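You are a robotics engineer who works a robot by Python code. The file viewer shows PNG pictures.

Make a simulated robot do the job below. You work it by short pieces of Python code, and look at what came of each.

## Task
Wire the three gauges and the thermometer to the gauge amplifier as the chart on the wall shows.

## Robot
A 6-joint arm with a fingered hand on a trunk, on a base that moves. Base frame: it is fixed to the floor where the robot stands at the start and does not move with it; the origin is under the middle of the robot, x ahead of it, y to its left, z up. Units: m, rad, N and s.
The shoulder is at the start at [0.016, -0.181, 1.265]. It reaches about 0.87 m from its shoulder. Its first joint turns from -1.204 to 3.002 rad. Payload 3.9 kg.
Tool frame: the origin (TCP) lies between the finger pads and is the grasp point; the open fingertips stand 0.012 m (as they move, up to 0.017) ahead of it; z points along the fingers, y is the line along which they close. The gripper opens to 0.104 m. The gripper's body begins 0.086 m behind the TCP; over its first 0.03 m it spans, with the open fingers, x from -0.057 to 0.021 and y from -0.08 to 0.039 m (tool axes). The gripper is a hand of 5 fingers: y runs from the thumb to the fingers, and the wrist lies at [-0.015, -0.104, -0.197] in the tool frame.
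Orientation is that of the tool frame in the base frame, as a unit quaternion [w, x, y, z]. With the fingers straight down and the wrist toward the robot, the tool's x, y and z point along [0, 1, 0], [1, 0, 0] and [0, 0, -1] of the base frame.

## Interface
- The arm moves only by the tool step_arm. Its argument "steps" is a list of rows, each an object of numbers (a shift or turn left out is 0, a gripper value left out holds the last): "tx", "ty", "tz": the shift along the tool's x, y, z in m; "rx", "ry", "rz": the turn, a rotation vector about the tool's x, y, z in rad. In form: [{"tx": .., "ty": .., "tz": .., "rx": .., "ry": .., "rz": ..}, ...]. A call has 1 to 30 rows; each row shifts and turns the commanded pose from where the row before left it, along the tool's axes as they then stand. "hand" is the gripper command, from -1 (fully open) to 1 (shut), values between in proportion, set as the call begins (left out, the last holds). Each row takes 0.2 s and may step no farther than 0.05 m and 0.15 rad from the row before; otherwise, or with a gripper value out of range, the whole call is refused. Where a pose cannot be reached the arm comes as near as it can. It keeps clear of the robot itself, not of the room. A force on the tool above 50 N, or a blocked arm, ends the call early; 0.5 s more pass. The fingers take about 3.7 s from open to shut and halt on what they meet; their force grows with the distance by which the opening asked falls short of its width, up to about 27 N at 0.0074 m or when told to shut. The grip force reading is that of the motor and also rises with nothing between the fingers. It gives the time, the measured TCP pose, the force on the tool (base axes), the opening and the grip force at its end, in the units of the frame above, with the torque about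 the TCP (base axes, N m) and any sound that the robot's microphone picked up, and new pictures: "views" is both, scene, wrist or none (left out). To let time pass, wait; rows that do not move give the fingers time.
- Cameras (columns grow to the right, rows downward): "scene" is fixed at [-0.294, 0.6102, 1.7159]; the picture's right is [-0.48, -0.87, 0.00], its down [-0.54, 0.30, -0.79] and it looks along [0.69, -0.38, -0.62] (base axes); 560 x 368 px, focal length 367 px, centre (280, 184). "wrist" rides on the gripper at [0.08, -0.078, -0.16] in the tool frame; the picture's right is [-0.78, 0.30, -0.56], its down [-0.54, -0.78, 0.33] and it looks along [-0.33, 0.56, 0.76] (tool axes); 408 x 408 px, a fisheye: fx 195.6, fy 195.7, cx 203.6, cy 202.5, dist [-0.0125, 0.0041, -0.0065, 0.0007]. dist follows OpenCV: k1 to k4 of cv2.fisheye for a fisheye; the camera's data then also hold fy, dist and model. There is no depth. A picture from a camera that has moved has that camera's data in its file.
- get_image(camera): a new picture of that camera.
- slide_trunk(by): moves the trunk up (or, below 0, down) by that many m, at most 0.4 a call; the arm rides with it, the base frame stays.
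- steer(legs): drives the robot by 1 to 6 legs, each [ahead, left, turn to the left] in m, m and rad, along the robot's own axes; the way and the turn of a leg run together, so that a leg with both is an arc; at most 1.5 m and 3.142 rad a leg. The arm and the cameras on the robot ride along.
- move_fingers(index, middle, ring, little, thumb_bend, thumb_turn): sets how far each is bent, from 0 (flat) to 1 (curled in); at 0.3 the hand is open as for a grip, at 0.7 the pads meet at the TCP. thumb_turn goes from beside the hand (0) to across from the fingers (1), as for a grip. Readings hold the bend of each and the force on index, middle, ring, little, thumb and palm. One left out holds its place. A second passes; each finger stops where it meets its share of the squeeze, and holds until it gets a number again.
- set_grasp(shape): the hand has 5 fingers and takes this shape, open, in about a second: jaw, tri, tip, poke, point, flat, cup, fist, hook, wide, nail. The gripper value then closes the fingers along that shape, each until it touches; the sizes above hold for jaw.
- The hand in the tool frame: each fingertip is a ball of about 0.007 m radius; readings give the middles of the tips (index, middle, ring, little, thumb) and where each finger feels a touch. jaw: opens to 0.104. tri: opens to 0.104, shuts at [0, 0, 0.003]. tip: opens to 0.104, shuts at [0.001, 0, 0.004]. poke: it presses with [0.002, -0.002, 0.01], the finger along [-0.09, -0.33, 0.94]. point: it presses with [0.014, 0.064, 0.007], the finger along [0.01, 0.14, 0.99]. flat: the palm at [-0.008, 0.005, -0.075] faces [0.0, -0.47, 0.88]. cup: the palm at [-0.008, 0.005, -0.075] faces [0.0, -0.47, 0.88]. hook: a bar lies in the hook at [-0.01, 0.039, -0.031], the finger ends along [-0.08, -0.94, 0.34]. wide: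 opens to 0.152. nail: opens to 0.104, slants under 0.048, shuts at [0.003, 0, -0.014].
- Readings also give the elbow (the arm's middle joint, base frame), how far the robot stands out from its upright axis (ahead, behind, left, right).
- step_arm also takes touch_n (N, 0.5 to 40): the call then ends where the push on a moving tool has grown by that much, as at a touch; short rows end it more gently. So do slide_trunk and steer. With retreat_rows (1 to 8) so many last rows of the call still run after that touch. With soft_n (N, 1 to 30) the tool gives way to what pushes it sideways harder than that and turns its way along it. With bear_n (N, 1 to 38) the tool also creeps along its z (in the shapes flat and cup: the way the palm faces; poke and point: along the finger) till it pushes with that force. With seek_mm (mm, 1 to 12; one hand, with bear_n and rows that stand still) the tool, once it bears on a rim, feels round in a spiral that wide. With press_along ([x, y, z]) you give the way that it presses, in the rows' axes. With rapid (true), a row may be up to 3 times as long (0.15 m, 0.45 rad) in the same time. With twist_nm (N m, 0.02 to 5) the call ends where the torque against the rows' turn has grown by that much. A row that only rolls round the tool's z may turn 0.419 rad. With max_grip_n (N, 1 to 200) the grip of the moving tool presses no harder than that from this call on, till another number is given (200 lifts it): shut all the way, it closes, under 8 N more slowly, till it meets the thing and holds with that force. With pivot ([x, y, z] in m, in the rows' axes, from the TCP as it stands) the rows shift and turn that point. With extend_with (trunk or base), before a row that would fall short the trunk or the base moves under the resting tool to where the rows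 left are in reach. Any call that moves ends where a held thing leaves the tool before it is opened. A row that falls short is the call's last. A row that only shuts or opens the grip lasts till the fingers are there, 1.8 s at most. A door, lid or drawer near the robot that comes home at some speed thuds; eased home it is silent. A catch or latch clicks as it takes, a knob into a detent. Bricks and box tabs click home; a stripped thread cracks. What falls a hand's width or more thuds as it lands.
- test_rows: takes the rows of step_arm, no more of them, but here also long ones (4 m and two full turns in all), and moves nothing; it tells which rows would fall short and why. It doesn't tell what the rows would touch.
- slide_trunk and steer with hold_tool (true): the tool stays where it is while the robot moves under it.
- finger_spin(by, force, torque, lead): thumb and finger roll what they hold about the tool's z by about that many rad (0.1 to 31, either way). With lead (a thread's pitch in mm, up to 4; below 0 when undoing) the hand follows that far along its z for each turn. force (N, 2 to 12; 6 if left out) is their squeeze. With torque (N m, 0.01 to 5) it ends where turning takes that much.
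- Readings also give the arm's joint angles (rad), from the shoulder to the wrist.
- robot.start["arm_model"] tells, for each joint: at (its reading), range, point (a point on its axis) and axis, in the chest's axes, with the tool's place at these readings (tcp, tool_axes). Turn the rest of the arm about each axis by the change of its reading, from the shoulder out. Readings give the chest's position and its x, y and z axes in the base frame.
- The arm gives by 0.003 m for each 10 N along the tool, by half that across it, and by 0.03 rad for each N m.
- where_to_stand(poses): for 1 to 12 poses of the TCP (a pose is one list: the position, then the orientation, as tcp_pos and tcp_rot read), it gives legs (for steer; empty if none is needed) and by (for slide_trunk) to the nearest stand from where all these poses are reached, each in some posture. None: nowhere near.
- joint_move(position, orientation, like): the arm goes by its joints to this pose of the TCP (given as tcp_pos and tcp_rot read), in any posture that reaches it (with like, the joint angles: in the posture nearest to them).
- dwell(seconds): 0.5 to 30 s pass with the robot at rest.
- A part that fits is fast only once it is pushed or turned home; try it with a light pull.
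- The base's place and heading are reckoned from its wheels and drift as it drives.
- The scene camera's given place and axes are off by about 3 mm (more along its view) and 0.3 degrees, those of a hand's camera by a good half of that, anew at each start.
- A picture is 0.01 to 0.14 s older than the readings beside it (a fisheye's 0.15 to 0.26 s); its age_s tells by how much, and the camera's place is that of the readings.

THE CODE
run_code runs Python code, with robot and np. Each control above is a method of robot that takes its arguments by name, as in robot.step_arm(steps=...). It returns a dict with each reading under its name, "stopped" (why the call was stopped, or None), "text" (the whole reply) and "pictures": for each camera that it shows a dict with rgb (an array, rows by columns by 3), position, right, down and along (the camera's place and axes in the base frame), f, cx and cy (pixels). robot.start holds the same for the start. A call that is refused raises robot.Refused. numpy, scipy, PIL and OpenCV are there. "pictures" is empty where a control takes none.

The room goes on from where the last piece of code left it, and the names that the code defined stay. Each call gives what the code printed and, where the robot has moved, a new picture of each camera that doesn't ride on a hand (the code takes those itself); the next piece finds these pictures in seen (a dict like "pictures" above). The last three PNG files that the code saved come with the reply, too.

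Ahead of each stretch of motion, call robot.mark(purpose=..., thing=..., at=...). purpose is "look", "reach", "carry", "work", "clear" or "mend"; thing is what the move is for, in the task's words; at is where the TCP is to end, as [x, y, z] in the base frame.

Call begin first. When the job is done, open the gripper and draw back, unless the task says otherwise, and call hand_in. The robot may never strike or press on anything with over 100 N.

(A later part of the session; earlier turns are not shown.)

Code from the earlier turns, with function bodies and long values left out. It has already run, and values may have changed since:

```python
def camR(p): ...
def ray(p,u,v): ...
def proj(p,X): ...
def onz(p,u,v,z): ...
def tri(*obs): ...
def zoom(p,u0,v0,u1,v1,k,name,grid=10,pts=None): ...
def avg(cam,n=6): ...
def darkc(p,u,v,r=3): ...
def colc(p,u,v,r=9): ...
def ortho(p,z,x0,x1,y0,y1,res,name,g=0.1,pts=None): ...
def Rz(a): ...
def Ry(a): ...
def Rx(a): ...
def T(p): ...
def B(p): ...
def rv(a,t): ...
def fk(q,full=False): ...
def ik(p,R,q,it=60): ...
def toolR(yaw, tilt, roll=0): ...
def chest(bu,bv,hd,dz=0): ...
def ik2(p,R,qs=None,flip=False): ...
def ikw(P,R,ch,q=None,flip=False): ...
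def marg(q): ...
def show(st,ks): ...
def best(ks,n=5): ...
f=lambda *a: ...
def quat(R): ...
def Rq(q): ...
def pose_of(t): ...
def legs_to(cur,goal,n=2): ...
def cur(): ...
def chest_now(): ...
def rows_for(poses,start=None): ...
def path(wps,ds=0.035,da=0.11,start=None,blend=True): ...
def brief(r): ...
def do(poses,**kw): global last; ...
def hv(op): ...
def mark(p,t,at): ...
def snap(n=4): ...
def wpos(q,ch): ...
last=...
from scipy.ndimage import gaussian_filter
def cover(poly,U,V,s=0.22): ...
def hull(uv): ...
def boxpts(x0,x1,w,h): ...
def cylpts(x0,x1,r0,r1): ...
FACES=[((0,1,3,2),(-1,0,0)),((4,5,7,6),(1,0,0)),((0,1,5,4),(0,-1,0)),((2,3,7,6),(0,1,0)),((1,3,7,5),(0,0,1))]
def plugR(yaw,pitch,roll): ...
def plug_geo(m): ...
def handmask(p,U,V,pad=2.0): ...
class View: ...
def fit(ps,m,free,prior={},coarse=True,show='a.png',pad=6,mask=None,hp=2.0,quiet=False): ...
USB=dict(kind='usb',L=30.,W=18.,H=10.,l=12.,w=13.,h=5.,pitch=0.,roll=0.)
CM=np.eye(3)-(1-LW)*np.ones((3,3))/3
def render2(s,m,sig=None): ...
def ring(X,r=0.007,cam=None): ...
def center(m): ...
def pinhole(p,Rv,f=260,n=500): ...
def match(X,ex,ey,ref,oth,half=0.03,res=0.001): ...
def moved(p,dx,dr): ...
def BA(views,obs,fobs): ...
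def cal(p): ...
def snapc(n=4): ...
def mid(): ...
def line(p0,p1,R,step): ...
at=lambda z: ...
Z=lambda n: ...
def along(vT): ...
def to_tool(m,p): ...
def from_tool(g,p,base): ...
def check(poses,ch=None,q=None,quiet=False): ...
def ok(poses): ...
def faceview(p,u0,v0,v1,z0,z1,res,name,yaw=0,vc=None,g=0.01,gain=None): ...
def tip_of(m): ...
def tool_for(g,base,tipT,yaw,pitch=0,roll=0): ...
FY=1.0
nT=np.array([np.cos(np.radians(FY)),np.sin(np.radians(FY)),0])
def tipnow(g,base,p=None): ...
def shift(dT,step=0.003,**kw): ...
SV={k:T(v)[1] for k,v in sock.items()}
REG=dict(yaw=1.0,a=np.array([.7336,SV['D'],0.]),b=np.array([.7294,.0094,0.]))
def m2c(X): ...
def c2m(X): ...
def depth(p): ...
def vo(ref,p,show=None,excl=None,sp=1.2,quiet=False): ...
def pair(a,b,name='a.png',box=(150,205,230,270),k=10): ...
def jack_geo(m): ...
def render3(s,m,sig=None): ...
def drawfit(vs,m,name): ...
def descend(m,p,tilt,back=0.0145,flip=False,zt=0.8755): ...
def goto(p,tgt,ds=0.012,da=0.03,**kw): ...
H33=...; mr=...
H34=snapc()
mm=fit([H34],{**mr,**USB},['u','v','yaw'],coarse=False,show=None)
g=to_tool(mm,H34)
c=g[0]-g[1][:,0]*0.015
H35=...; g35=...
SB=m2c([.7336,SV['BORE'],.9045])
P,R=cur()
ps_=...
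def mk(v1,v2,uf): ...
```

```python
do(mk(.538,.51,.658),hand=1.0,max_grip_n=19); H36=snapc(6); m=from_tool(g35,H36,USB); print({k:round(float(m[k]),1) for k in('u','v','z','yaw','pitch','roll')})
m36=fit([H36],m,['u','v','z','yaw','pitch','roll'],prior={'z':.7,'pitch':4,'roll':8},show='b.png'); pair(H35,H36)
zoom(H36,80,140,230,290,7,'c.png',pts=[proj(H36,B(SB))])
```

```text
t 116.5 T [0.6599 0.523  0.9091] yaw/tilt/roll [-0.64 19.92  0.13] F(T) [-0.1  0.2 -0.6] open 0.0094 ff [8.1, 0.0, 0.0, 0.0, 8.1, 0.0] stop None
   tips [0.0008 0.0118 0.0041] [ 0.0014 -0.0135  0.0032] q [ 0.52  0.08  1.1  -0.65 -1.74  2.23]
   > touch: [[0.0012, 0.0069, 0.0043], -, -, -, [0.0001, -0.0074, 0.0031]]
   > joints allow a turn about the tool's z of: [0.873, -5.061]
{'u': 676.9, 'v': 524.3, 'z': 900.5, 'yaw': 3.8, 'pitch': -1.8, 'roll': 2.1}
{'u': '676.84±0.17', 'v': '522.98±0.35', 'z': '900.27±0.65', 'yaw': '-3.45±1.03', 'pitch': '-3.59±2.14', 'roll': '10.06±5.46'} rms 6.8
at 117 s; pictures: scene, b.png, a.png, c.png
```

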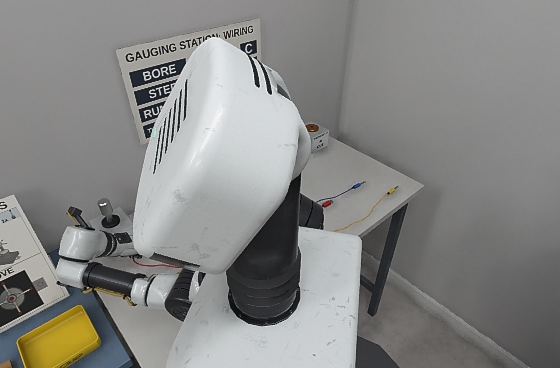

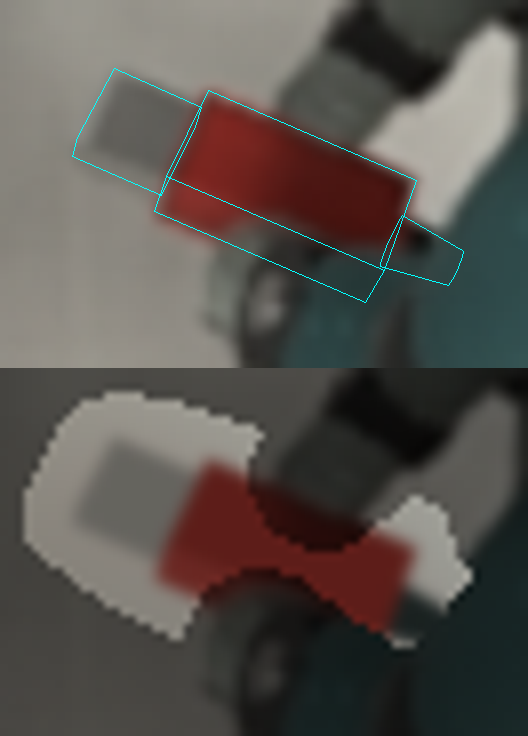

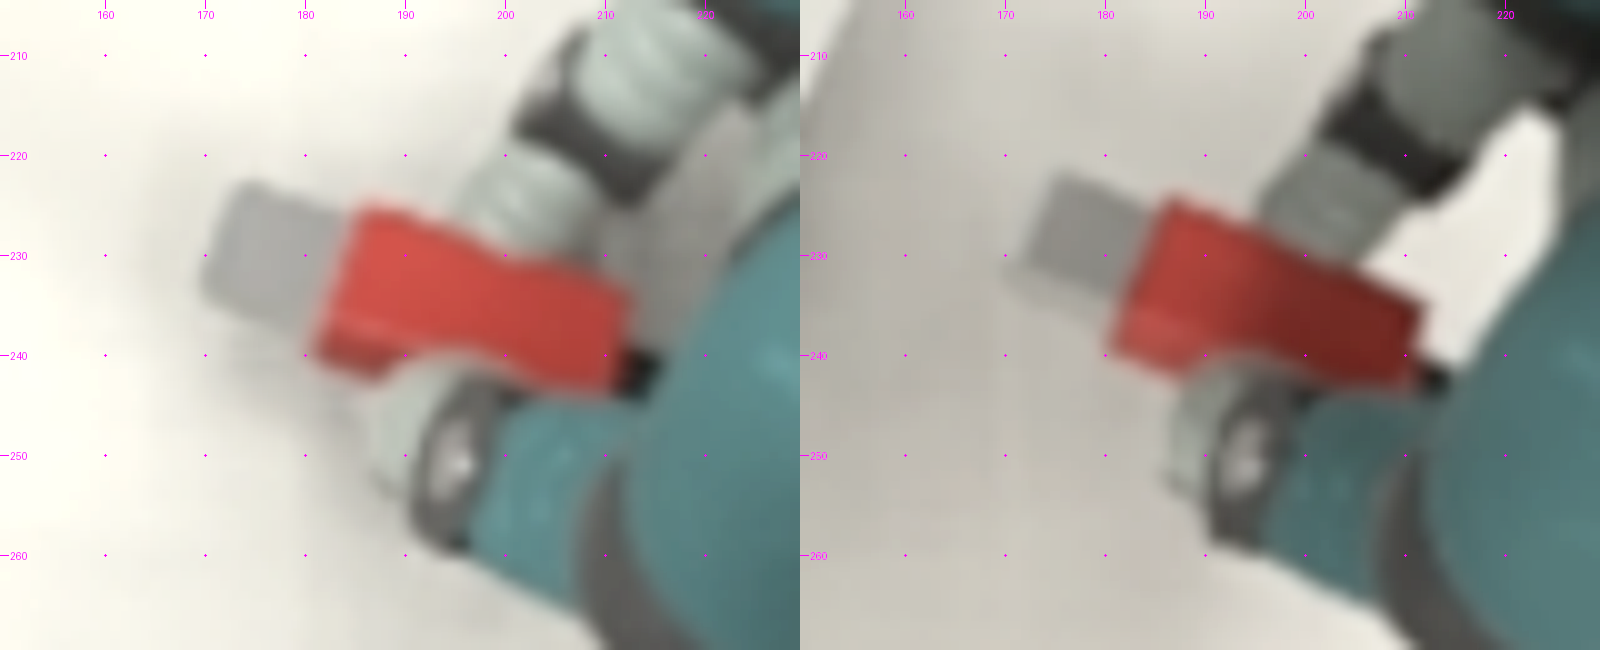

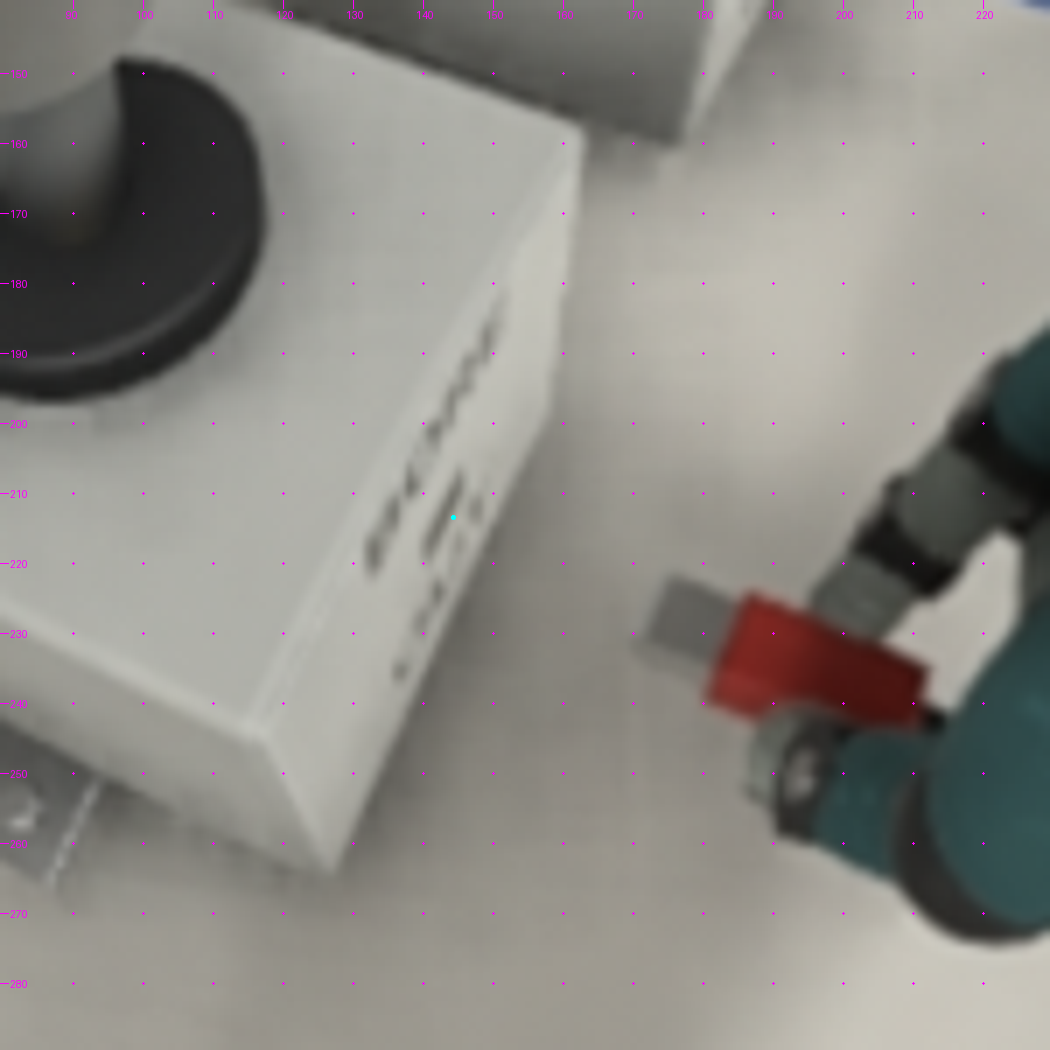

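```python
def render2(s,m,sig=None):
    p=s.p;R,o,b,t,tl=plug_geo(m); ub=proj(p,b); ut=proj(p,t)
    ct=cover(hull(ut),s.U,s.V); cl=cover(hull(proj(p,tl)),s.U,s.V); cb=cover(hull(ub),s.U,s.V)
    vis=lambda i:(R@FACES[i][1])@(p['position']-b[FACES[i][0][0]])>0
    if vis(1): cb=cb*(1-ct)
    else: ct=ct*(1-cb)
    if vis(0): cb=cb*(1-cl)
    else: cl=cl*(1-cb)
    top=np.minimum(cover(ub[list(FACES[4][0])],s.U,s.V),cb); tt=np.minimum(cover(ut[list(FACES[4][0])],s.U,s.V),ct)
    def bl(a):
        a=gaussian_filter(a,2*(sig or s.sig),mode='nearest'); return a.reshape(a.shape[0]//2,2,-1,2).mean((1,3))
    F=[bl(x) for x in (top,cb-top,tt,cl,ct-tt)]; bg=1-sum(F); sh=gaussian_filter(1-bg,3.0)
    A=np.stack(F+[bg*q for q in s.poly]+[bg*sh,bg*s.poly[1]**2,bg*s.poly[2]**2,bg*s.poly[1]*s.poly[2],F[0]*s.poly[1]],-1)
    img=s.img if sig is None else gaussian_filter(s.img,(np.sqrt(sig**2-s.sig**2),)*2+(0,))
    reg=np.zeros((3,A.shape[-1]));reg[0,0]=1.6;reg[0,1]=-2;reg[1,3]=.5;reg[2,2]=1;reg[2,4]=-1
    c=np.linalg.lstsq(np.r_[A[s.ok],reg],np.r_[img[s.ok],[[0,0,0],[15,15,15],[0,0,0]]],rcond=None)[0]
    s.pred=A@c; return ((s.pred-img)[s.ok]@CM).ravel()
SB=T(onz(H36,142.8,213.2,0.9045));print(SB); REG.update(a=np.array([.7336,SV['BORE'],0]),b=SB*[1,1,0])
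m=from_tool(g35,H36,USB); m.update(pitch=0,yaw=0.5,roll=3)
m36=fit([H36],m,['u','v','z','yaw','pitch','roll'],prior={'z':.6,'pitch':1.5,'roll':3},show=None,coarse=False); g36=to_tool(m36,H36)
goto(H36,tool_for(g36,USB,SB-0.006*nT,FY-1.0),ds=0.008,hand=1.0,max_grip_n=24)
H37=snapc(6); V37=vo(H36,H37); print(tipnow(g36,USB,H37),tipnow(g36,USB,V37)); pair(H36,H37)
m37=fit([V37],from_tool(g36,V37,USB),['u','v','z','yaw','pitch','roll'],prior={'z':.6,'pitch':1.5,'roll':3},show='b.png',coarse=False); print(T(tip_of(m37)),last['finger_force'])
```

```text
[0.722  0.5235 0.9045]
{'u': '676.76±0.15', 'v': '523.26±0.33', 'z': '900.46±0.57', 'yaw': '-1.05±0.81', 'pitch': '0.48±1.37', 'roll': '3.46±2.78'} rms 4.9
t 118.9 T [0.6864 0.5201 0.9126] yaw/tilt/roll [ 1.52 19.16 -3.67] F(T) [-0.1 -0.3 -0.9] open 0.0098 ff [10.7, 0.0, 0.1, 0.0, 10.6, 0.1] stop None
   tips [0.0015 0.0111 0.004 ] [ 0.0014 -0.0135  0.0032] q [ 0.62  0.1   0.92 -0.68 -1.68  2.22]
   > touch: [[0.0012, 0.0071, 0.0039], -, -, -, [0.0009, -0.0083, 0.0029]]
   > joints allow a turn about the tool's z of: [0.873, -5.061]
vo [ 0.88  1.69 -0.56 -0.04  0.08  0.06] sd [0.17 0.12 0.27 0.05 0.07 0.03] n 56 med px 0.77
[0.7154 0.5209 0.9052] [0.7163 0.5226 0.9046]
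{'u': '704.12±0.16', 'v': '523.63±0.38', 'z': '904.69±0.57', 'yaw': '2.68±0.88', 'pitch': '-0.23±1.32', 'roll': '-0.32±2.66'} rms 5.5
[0.7165 0.5242 0.9046] 10.6
at 119 s; pictures: scene, a.png, b.png
```

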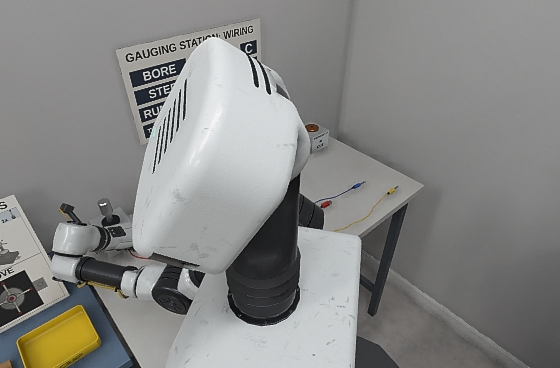

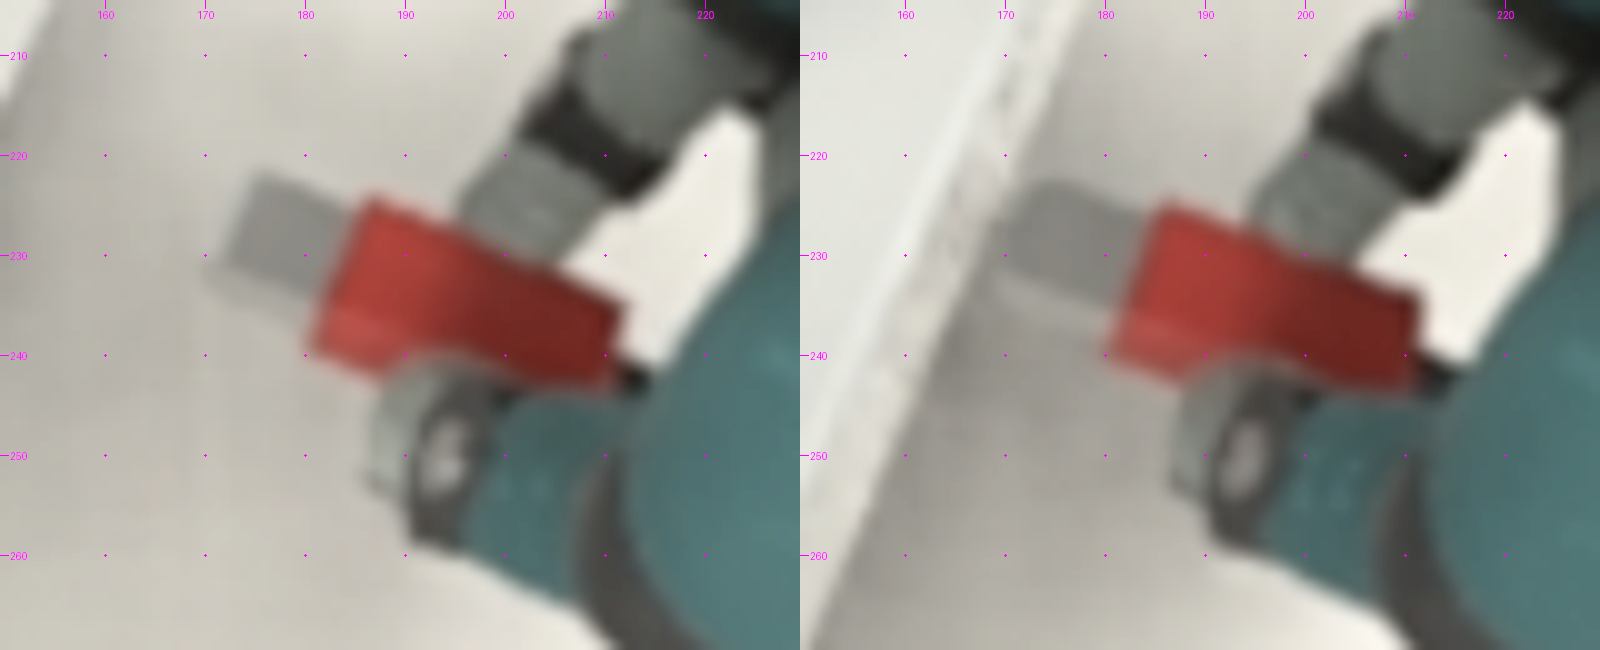

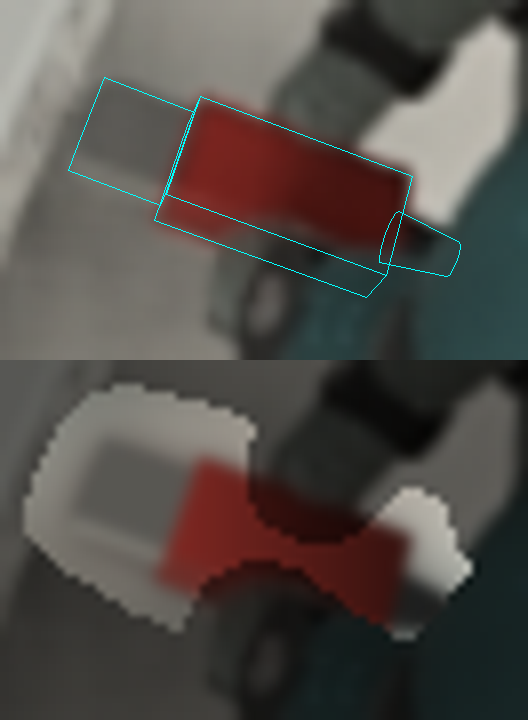

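```python
g37=to_tool(m37,V37); mark('work','red lead into BORE gauge',cur()[0]+B(nT)*0.018)
def enter(V,g,base,S,depth,yaw,touch=5,**kw):
    st=(V['tp'],V['tR']); P1,R1=tool_for(g,base,S-0.002*nT,yaw); ps_=path([(P1,R1)],ds=0.0016,da=0.015,start=st)+line(P1,P1+B(nT)*0.008,R1,0.001)
    if depth>0.006: ps_+=line(P1+B(nT)*0.008,P1+B(nT)*(depth+0.002),R1,0.0015)
    return do(rows_for(ps_,st),touch_n=touch,**kw)
enter(V37,g37,USB,SB,0.009,FY-0.7,hand=1.0,max_grip_n=200)
H38=snapc(); V38=vo(V37,H38); print(tipnow(g37,USB,V38)); pair(H37,H38)
```

```text
t 122.4 T [0.6963 0.5218 0.9121] yaw/tilt/roll [-1.03 19.49 -3.03] F(T) [ 0.6 -0.1 -0.9] open 0.0085 ff [23.6, 0.0, 0.0, 0.1, 23.6, 0.1] stop stopped in row 15: the force on the tool changed by as much as was asked; the commanded pose now lies on the row's line, as far along as the tool got
   tips [0.0009 0.0111 0.0037] [ 0.     -0.0121  0.0034] q [ 0.68  0.1   0.83 -0.67 -1.67  2.28]
   > touch: [[0.0008, 0.0067, 0.0038], -, -, -, [0.0002, -0.0079, 0.0032]]
   > joints allow a turn about the tool's z of: [0.698, -4.538]
   > stopped in row 15: the force on the tool changed by as much as was asked; the commanded pose now lies on the row's line, as far along as the tool got
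vo [ 0.25 -0.04 -0.01 -0.02  0.11  0.12] sd [0.18 0.1  0.26 0.05 0.08 0.02] n 58 med px 0.66
[0.7255 0.5233 0.905 ]
at 122 s; pictures: scene, a.png
```

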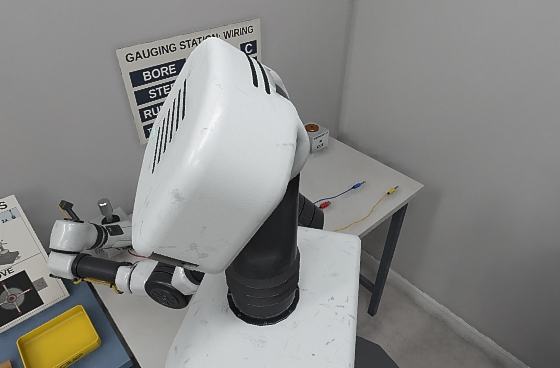

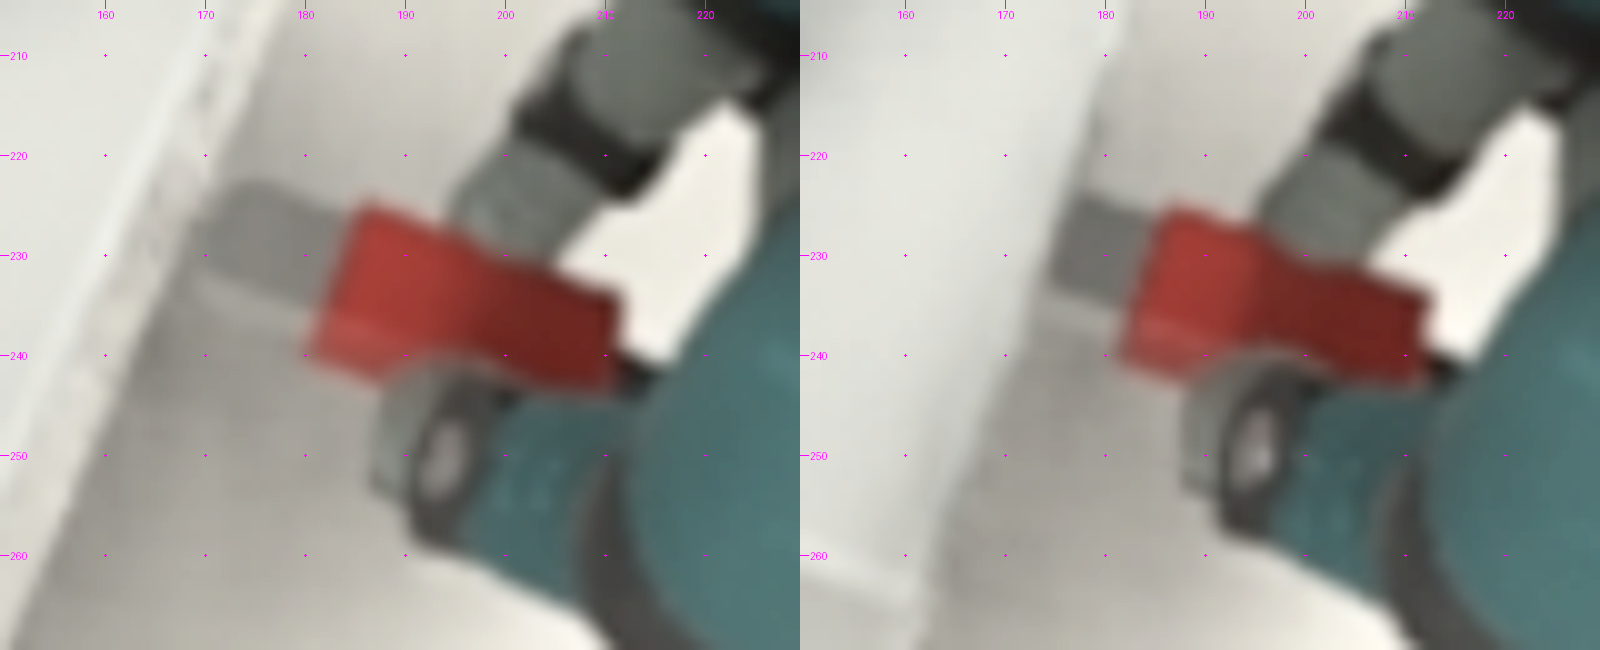

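```python
P,R=cur(); do(line(P,P+B(nT)*0.008+B([0,0.0005,0]),R,0.001),touch_n=11)
H39=snapc(2); V39=vo(V38,H39); t39=tipnow(g37,USB,V39); print(t39)
if t39[0]>0.7295:
    P,R=cur(); do(rows_for(line(P,P+B(nT)*0.011+B([0,0.001,0]),R,0.001))+Z(2),touch_n=max(4,17+T(last['force'])[0]))
    H40=snapc(); V40=vo(V39,H40); print(tipnow(g37,USB,V40)); pair(H39,H40)
else: pair(H38,H39)
```

```text
t 124.4 T [0.699  0.5229 0.9115] yaw/tilt/roll [-1.06 19.39 -2.9 ] F(T) [-5.7 -0.3  1.2] open 0.0072 ff [26.7, 0.0, 0.0, 0.0, 26.2, 0.0] stop None
   tips [0.0009 0.0111 0.0037] [ 0.0009 -0.012   0.0022] q [ 0.7   0.1   0.77 -0.66 -1.65  2.29]
   > touch: [[0.0007, 0.0079, 0.0042], -, -, -, [0.0, -0.007, 0.0029]]
   > joints allow a turn about the tool's z of: [0.524, -4.363]
vo [ 0.13  0.13  0.57 -0.11  0.09  0.2 ] sd [0.16 0.09 0.25 0.05 0.08 0.02] n 65 med px 0.31
[0.7287 0.524  0.905 ]
at 124 s; pictures: scene, a.png
```

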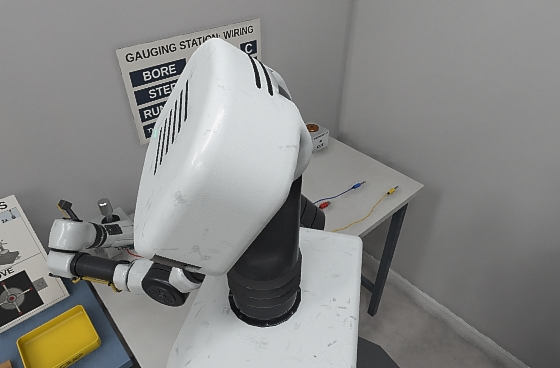

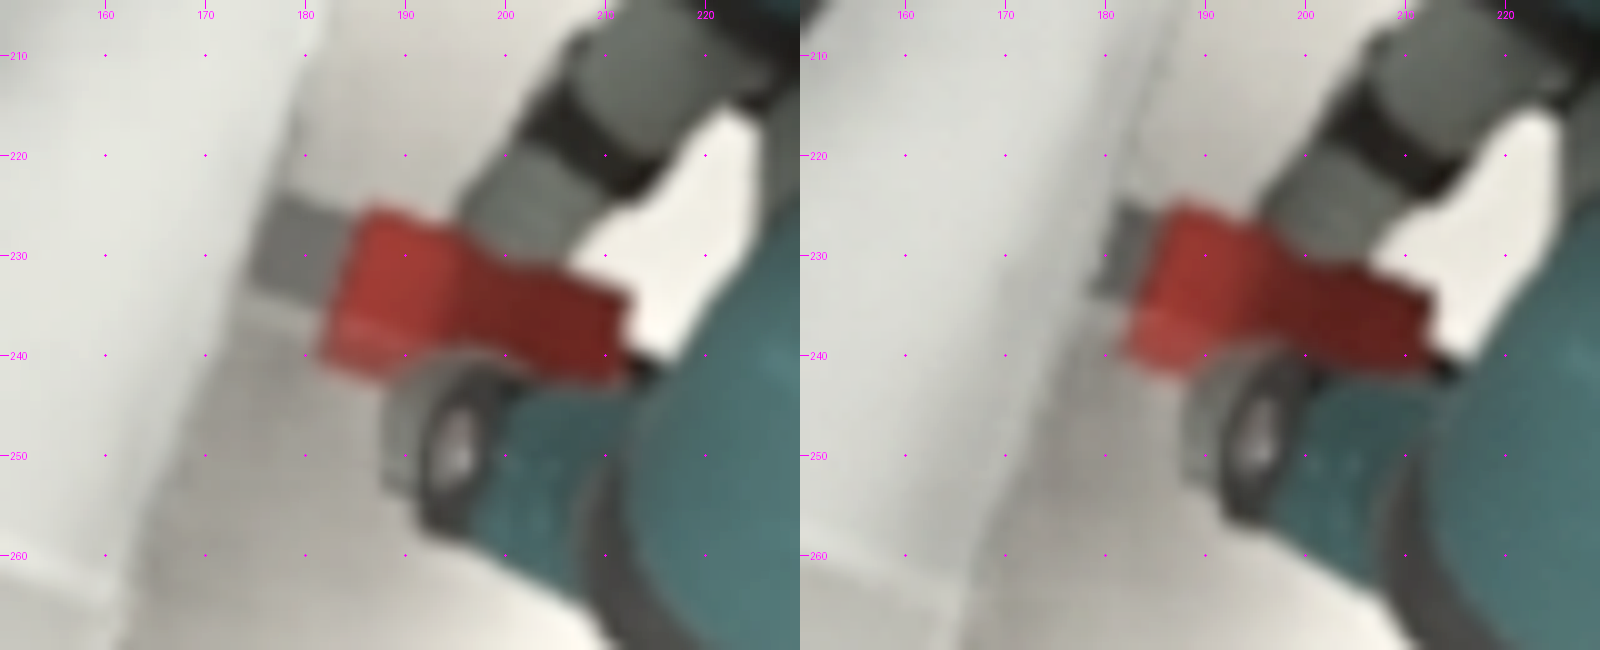

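```python
P,R=cur(); do(rows_for(line(P,P+B(nT)*0.016+B([0,0.0006,0]),R,0.0012))+Z(2),touch_n=13)
H40=snapc(); V40=vo(V39,H40); print(tipnow(g37,USB,V40)); pair(H39,H40)
```

```text
t 128.0 T [0.7112 0.5231 0.9115] yaw/tilt/roll [-1.38 19.01 -3.15] F(T) [-16.9  -0.6   0.8] open 0.0071 ff [27.1, 0.0, 0.0, 0.1, 27.0, 0.1] stop None
   tips [0.001  0.0118 0.0048] [-0.0048 -0.0118  0.0024] q [ 0.78  0.12  0.64 -0.66 -1.61  2.32]
   > mean force: [-16.02, -4.07, 1.05]
   > touch: [[-0.0003, 0.0078, 0.0033], -, -, -, [-0.0045, -0.0059, 0.0023]]
   > joints allow a turn about the tool's z of: [0.349, -4.014]
   > heard: snap
vo [-1.1  -0.33  1.   -0.07  0.11  0.16] sd [0.16 0.1  0.25 0.05 0.07 0.02] n 63 med px 0.42
[0.7398 0.5235 0.905 ]
at 128 s; pictures: scene, a.png
```

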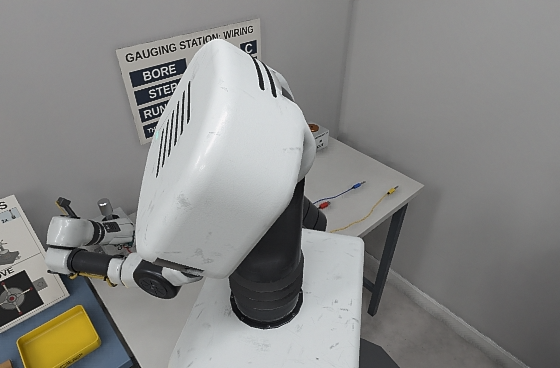

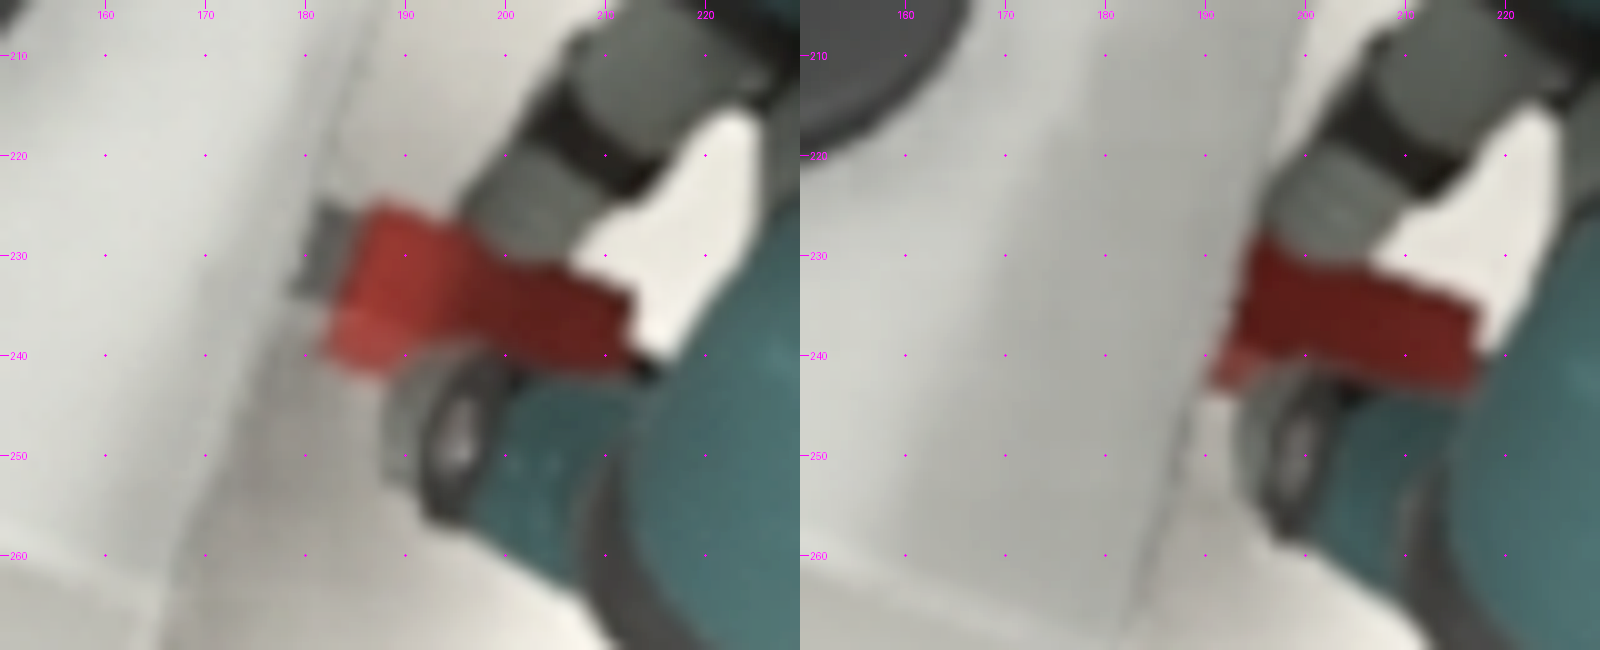

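```python
P,R=cur(); do(rows_for(line(P,P-B(nT)*0.010,R,0.0025))+Z(2))
H41=snapc(); V41=vo(V40,H41); print(tipnow(g37,USB,V41)); pair(H40,H41)
fit([V41],dict(USB,u=722,v=523.5,z=904.5,yaw=1),['u','v','yaw','pitch','roll'],prior={'pitch':3,'roll':3},show=None,coarse=False,mask=lambda u,v:u>196-(v-225)*0.3);
```

```text
t 129.3 T [0.708  0.5239 0.9108] yaw/tilt/roll [-1.13 19.48 -3.13] F(T) [-3.  -2.2 -0.2] open 0.0071 ff [28.2, 0.0, 0.0, 0.0, 25.9, 0.0] stop None
   tips [0.001  0.0118 0.0048] [-0.0032 -0.0109  0.0016] q [ 0.74  0.11  0.7  -0.67 -1.62  2.31]
   > mean force: [-3.34, -2.77, 0.12]
   > touch: [[0.0009, 0.008, 0.0039], -, -, -, [-0.0031, -0.0065, 0.0026]]
   > joints allow a turn about the tool's z of: [0.524, -4.189]
vo [ 0.05  0.14  0.73 -0.06  0.1   0.06] sd [0.16 0.09 0.23 0.05 0.08 0.02] n 74 med px 0.64
[0.7381 0.5241 0.9044]
{'u': '721.35±0.43', 'v': '522.31±1.57', 'yaw': '-0.21±3.56', 'pitch': '-0.43±2.95', 'roll': '-0.52±2.96'} rms 4.9
at 129 s; pictures: scene, a.png
```

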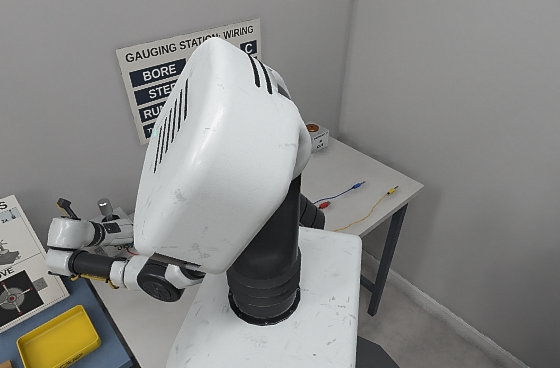

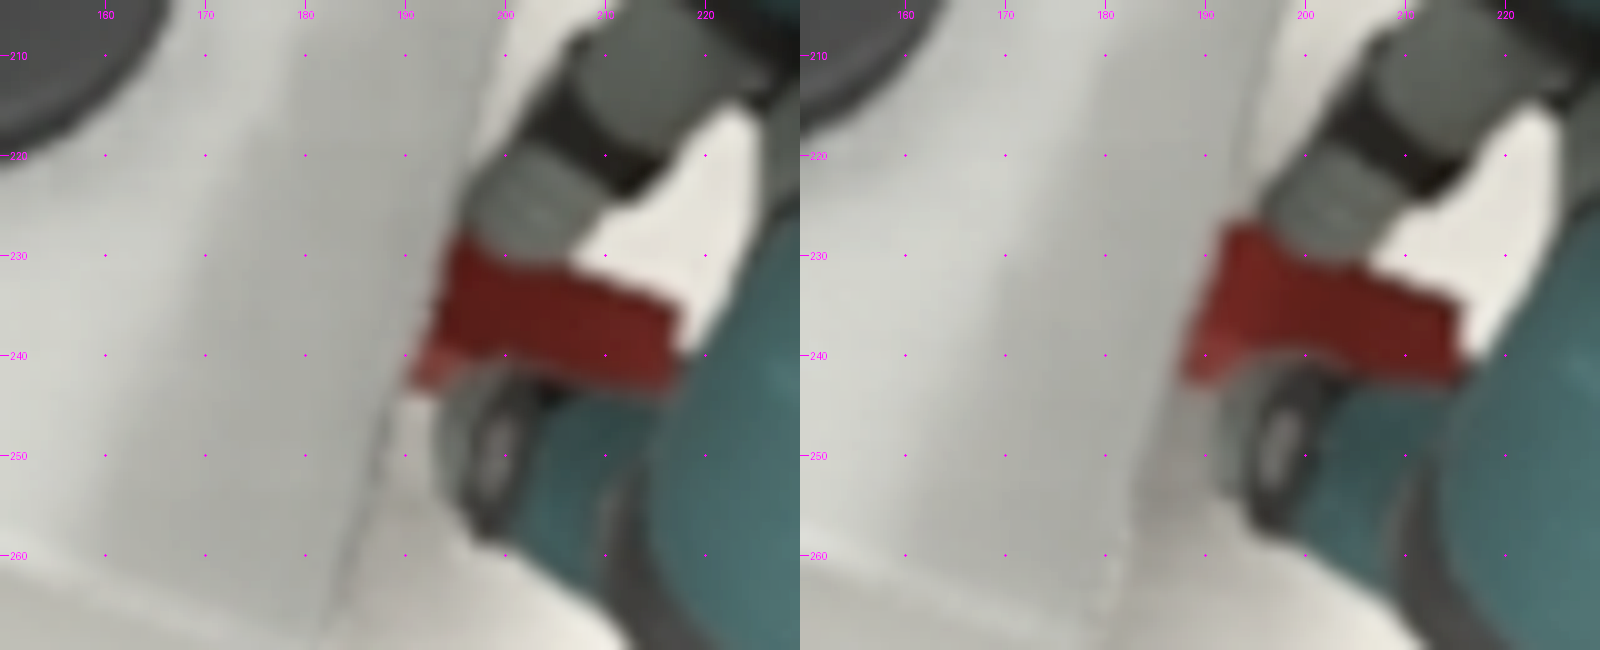

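```python
P,R=cur(); do(rows_for(line(P,P-B(nT)*0.0036+B([0,-0.0008,0]),R,0.002))+Z(2))
mark('clear','red lead',B([.64,.50,.945]))
do(Z(1),hand=hv(0.028))
P,R=cur(); ps_=path([(P+B([-0.014,0,0.022]),R),(B([.655,.505,.945]),toolR(12,16))],ds=0.02)
if ok(ps_):
    do(ps_); H42=snapc(4); c=proj(H42,B(SB)).astype(int); zoom(H42,c[0]-30,c[1]-30,c[0]+50,c[1]+40,12,'a.png'); zoom(H42,0,0,408,408,3,'w.png',grid=0)
S4=avg('scene',4); zoom(S4,300,160,410,235,12,'b.png')
```

```text
t 130.6 T [0.7071 0.5228 0.9126] yaw/tilt/roll [-1.16 19.38 -2.99] F(T) [ 2.6 -0.6 -1.6] open 0.0089 ff [18.4, 0.0, 0.0, 0.1, 18.4, 0.1] stop None
   tips [0.0005 0.0111 0.0037] [ 0.     -0.0127  0.0019] q [ 0.72  0.11  0.75 -0.67 -1.64  2.3 ]
   > mean force: [0.97, -0.52, -2.07]
   > touch: [[0.0007, 0.008, 0.0032], -, -, -, [0.0003, -0.0064, 0.0033]]
   > joints allow a turn about the tool's z of: [0.524, -4.363]
t 132.0 T [0.706  0.522  0.9121] yaw/tilt/roll [-1.13 19.48 -3.13] F(T) [0.7 0.6 1. ] open 0.0289 ff [0.1, 0.0, 0.0, 0.1, 0.0, 0.0] stop None
   tips [-0.0001  0.0215  0.0037] [-0.0006 -0.0223  0.003 ] q [ 0.72  0.11  0.74 -0.67 -1.64  2.3 ]
   > mean force: [0.64, 0.39, -0.8]
   > joints allow a turn about the tool's z of: [0.524, -4.363]
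err 0.0001 min [ 0.44  0.11  0.77 -0.66 -1.77  1.91] max [ 0.71  0.15  1.35 -0.57 -1.65  2.28] end [ 0.44  0.15  1.35 -0.57 -1.77  1.91] step 0.15
every row is in reach
t 133.7 T [0.6546 0.506  0.9452] yaw/tilt/roll [11.88 16.21 -0.09] F(T) [ 0.6 -1.1 -0.5] open 0.0288 ff [0.0, 0.0, 0.0, 0.1, 0.0, 0.0] stop None
   tips [-0.0001  0.0215  0.0037] [-0.0001 -0.0222  0.0038] q [ 0.44  0.14  1.35 -0.59 -1.78  1.92]
   > joints allow a turn about the tool's z of: [0.524, -4.014]
at 134 s; pictures: scene, a.png, w.png, b.png
```

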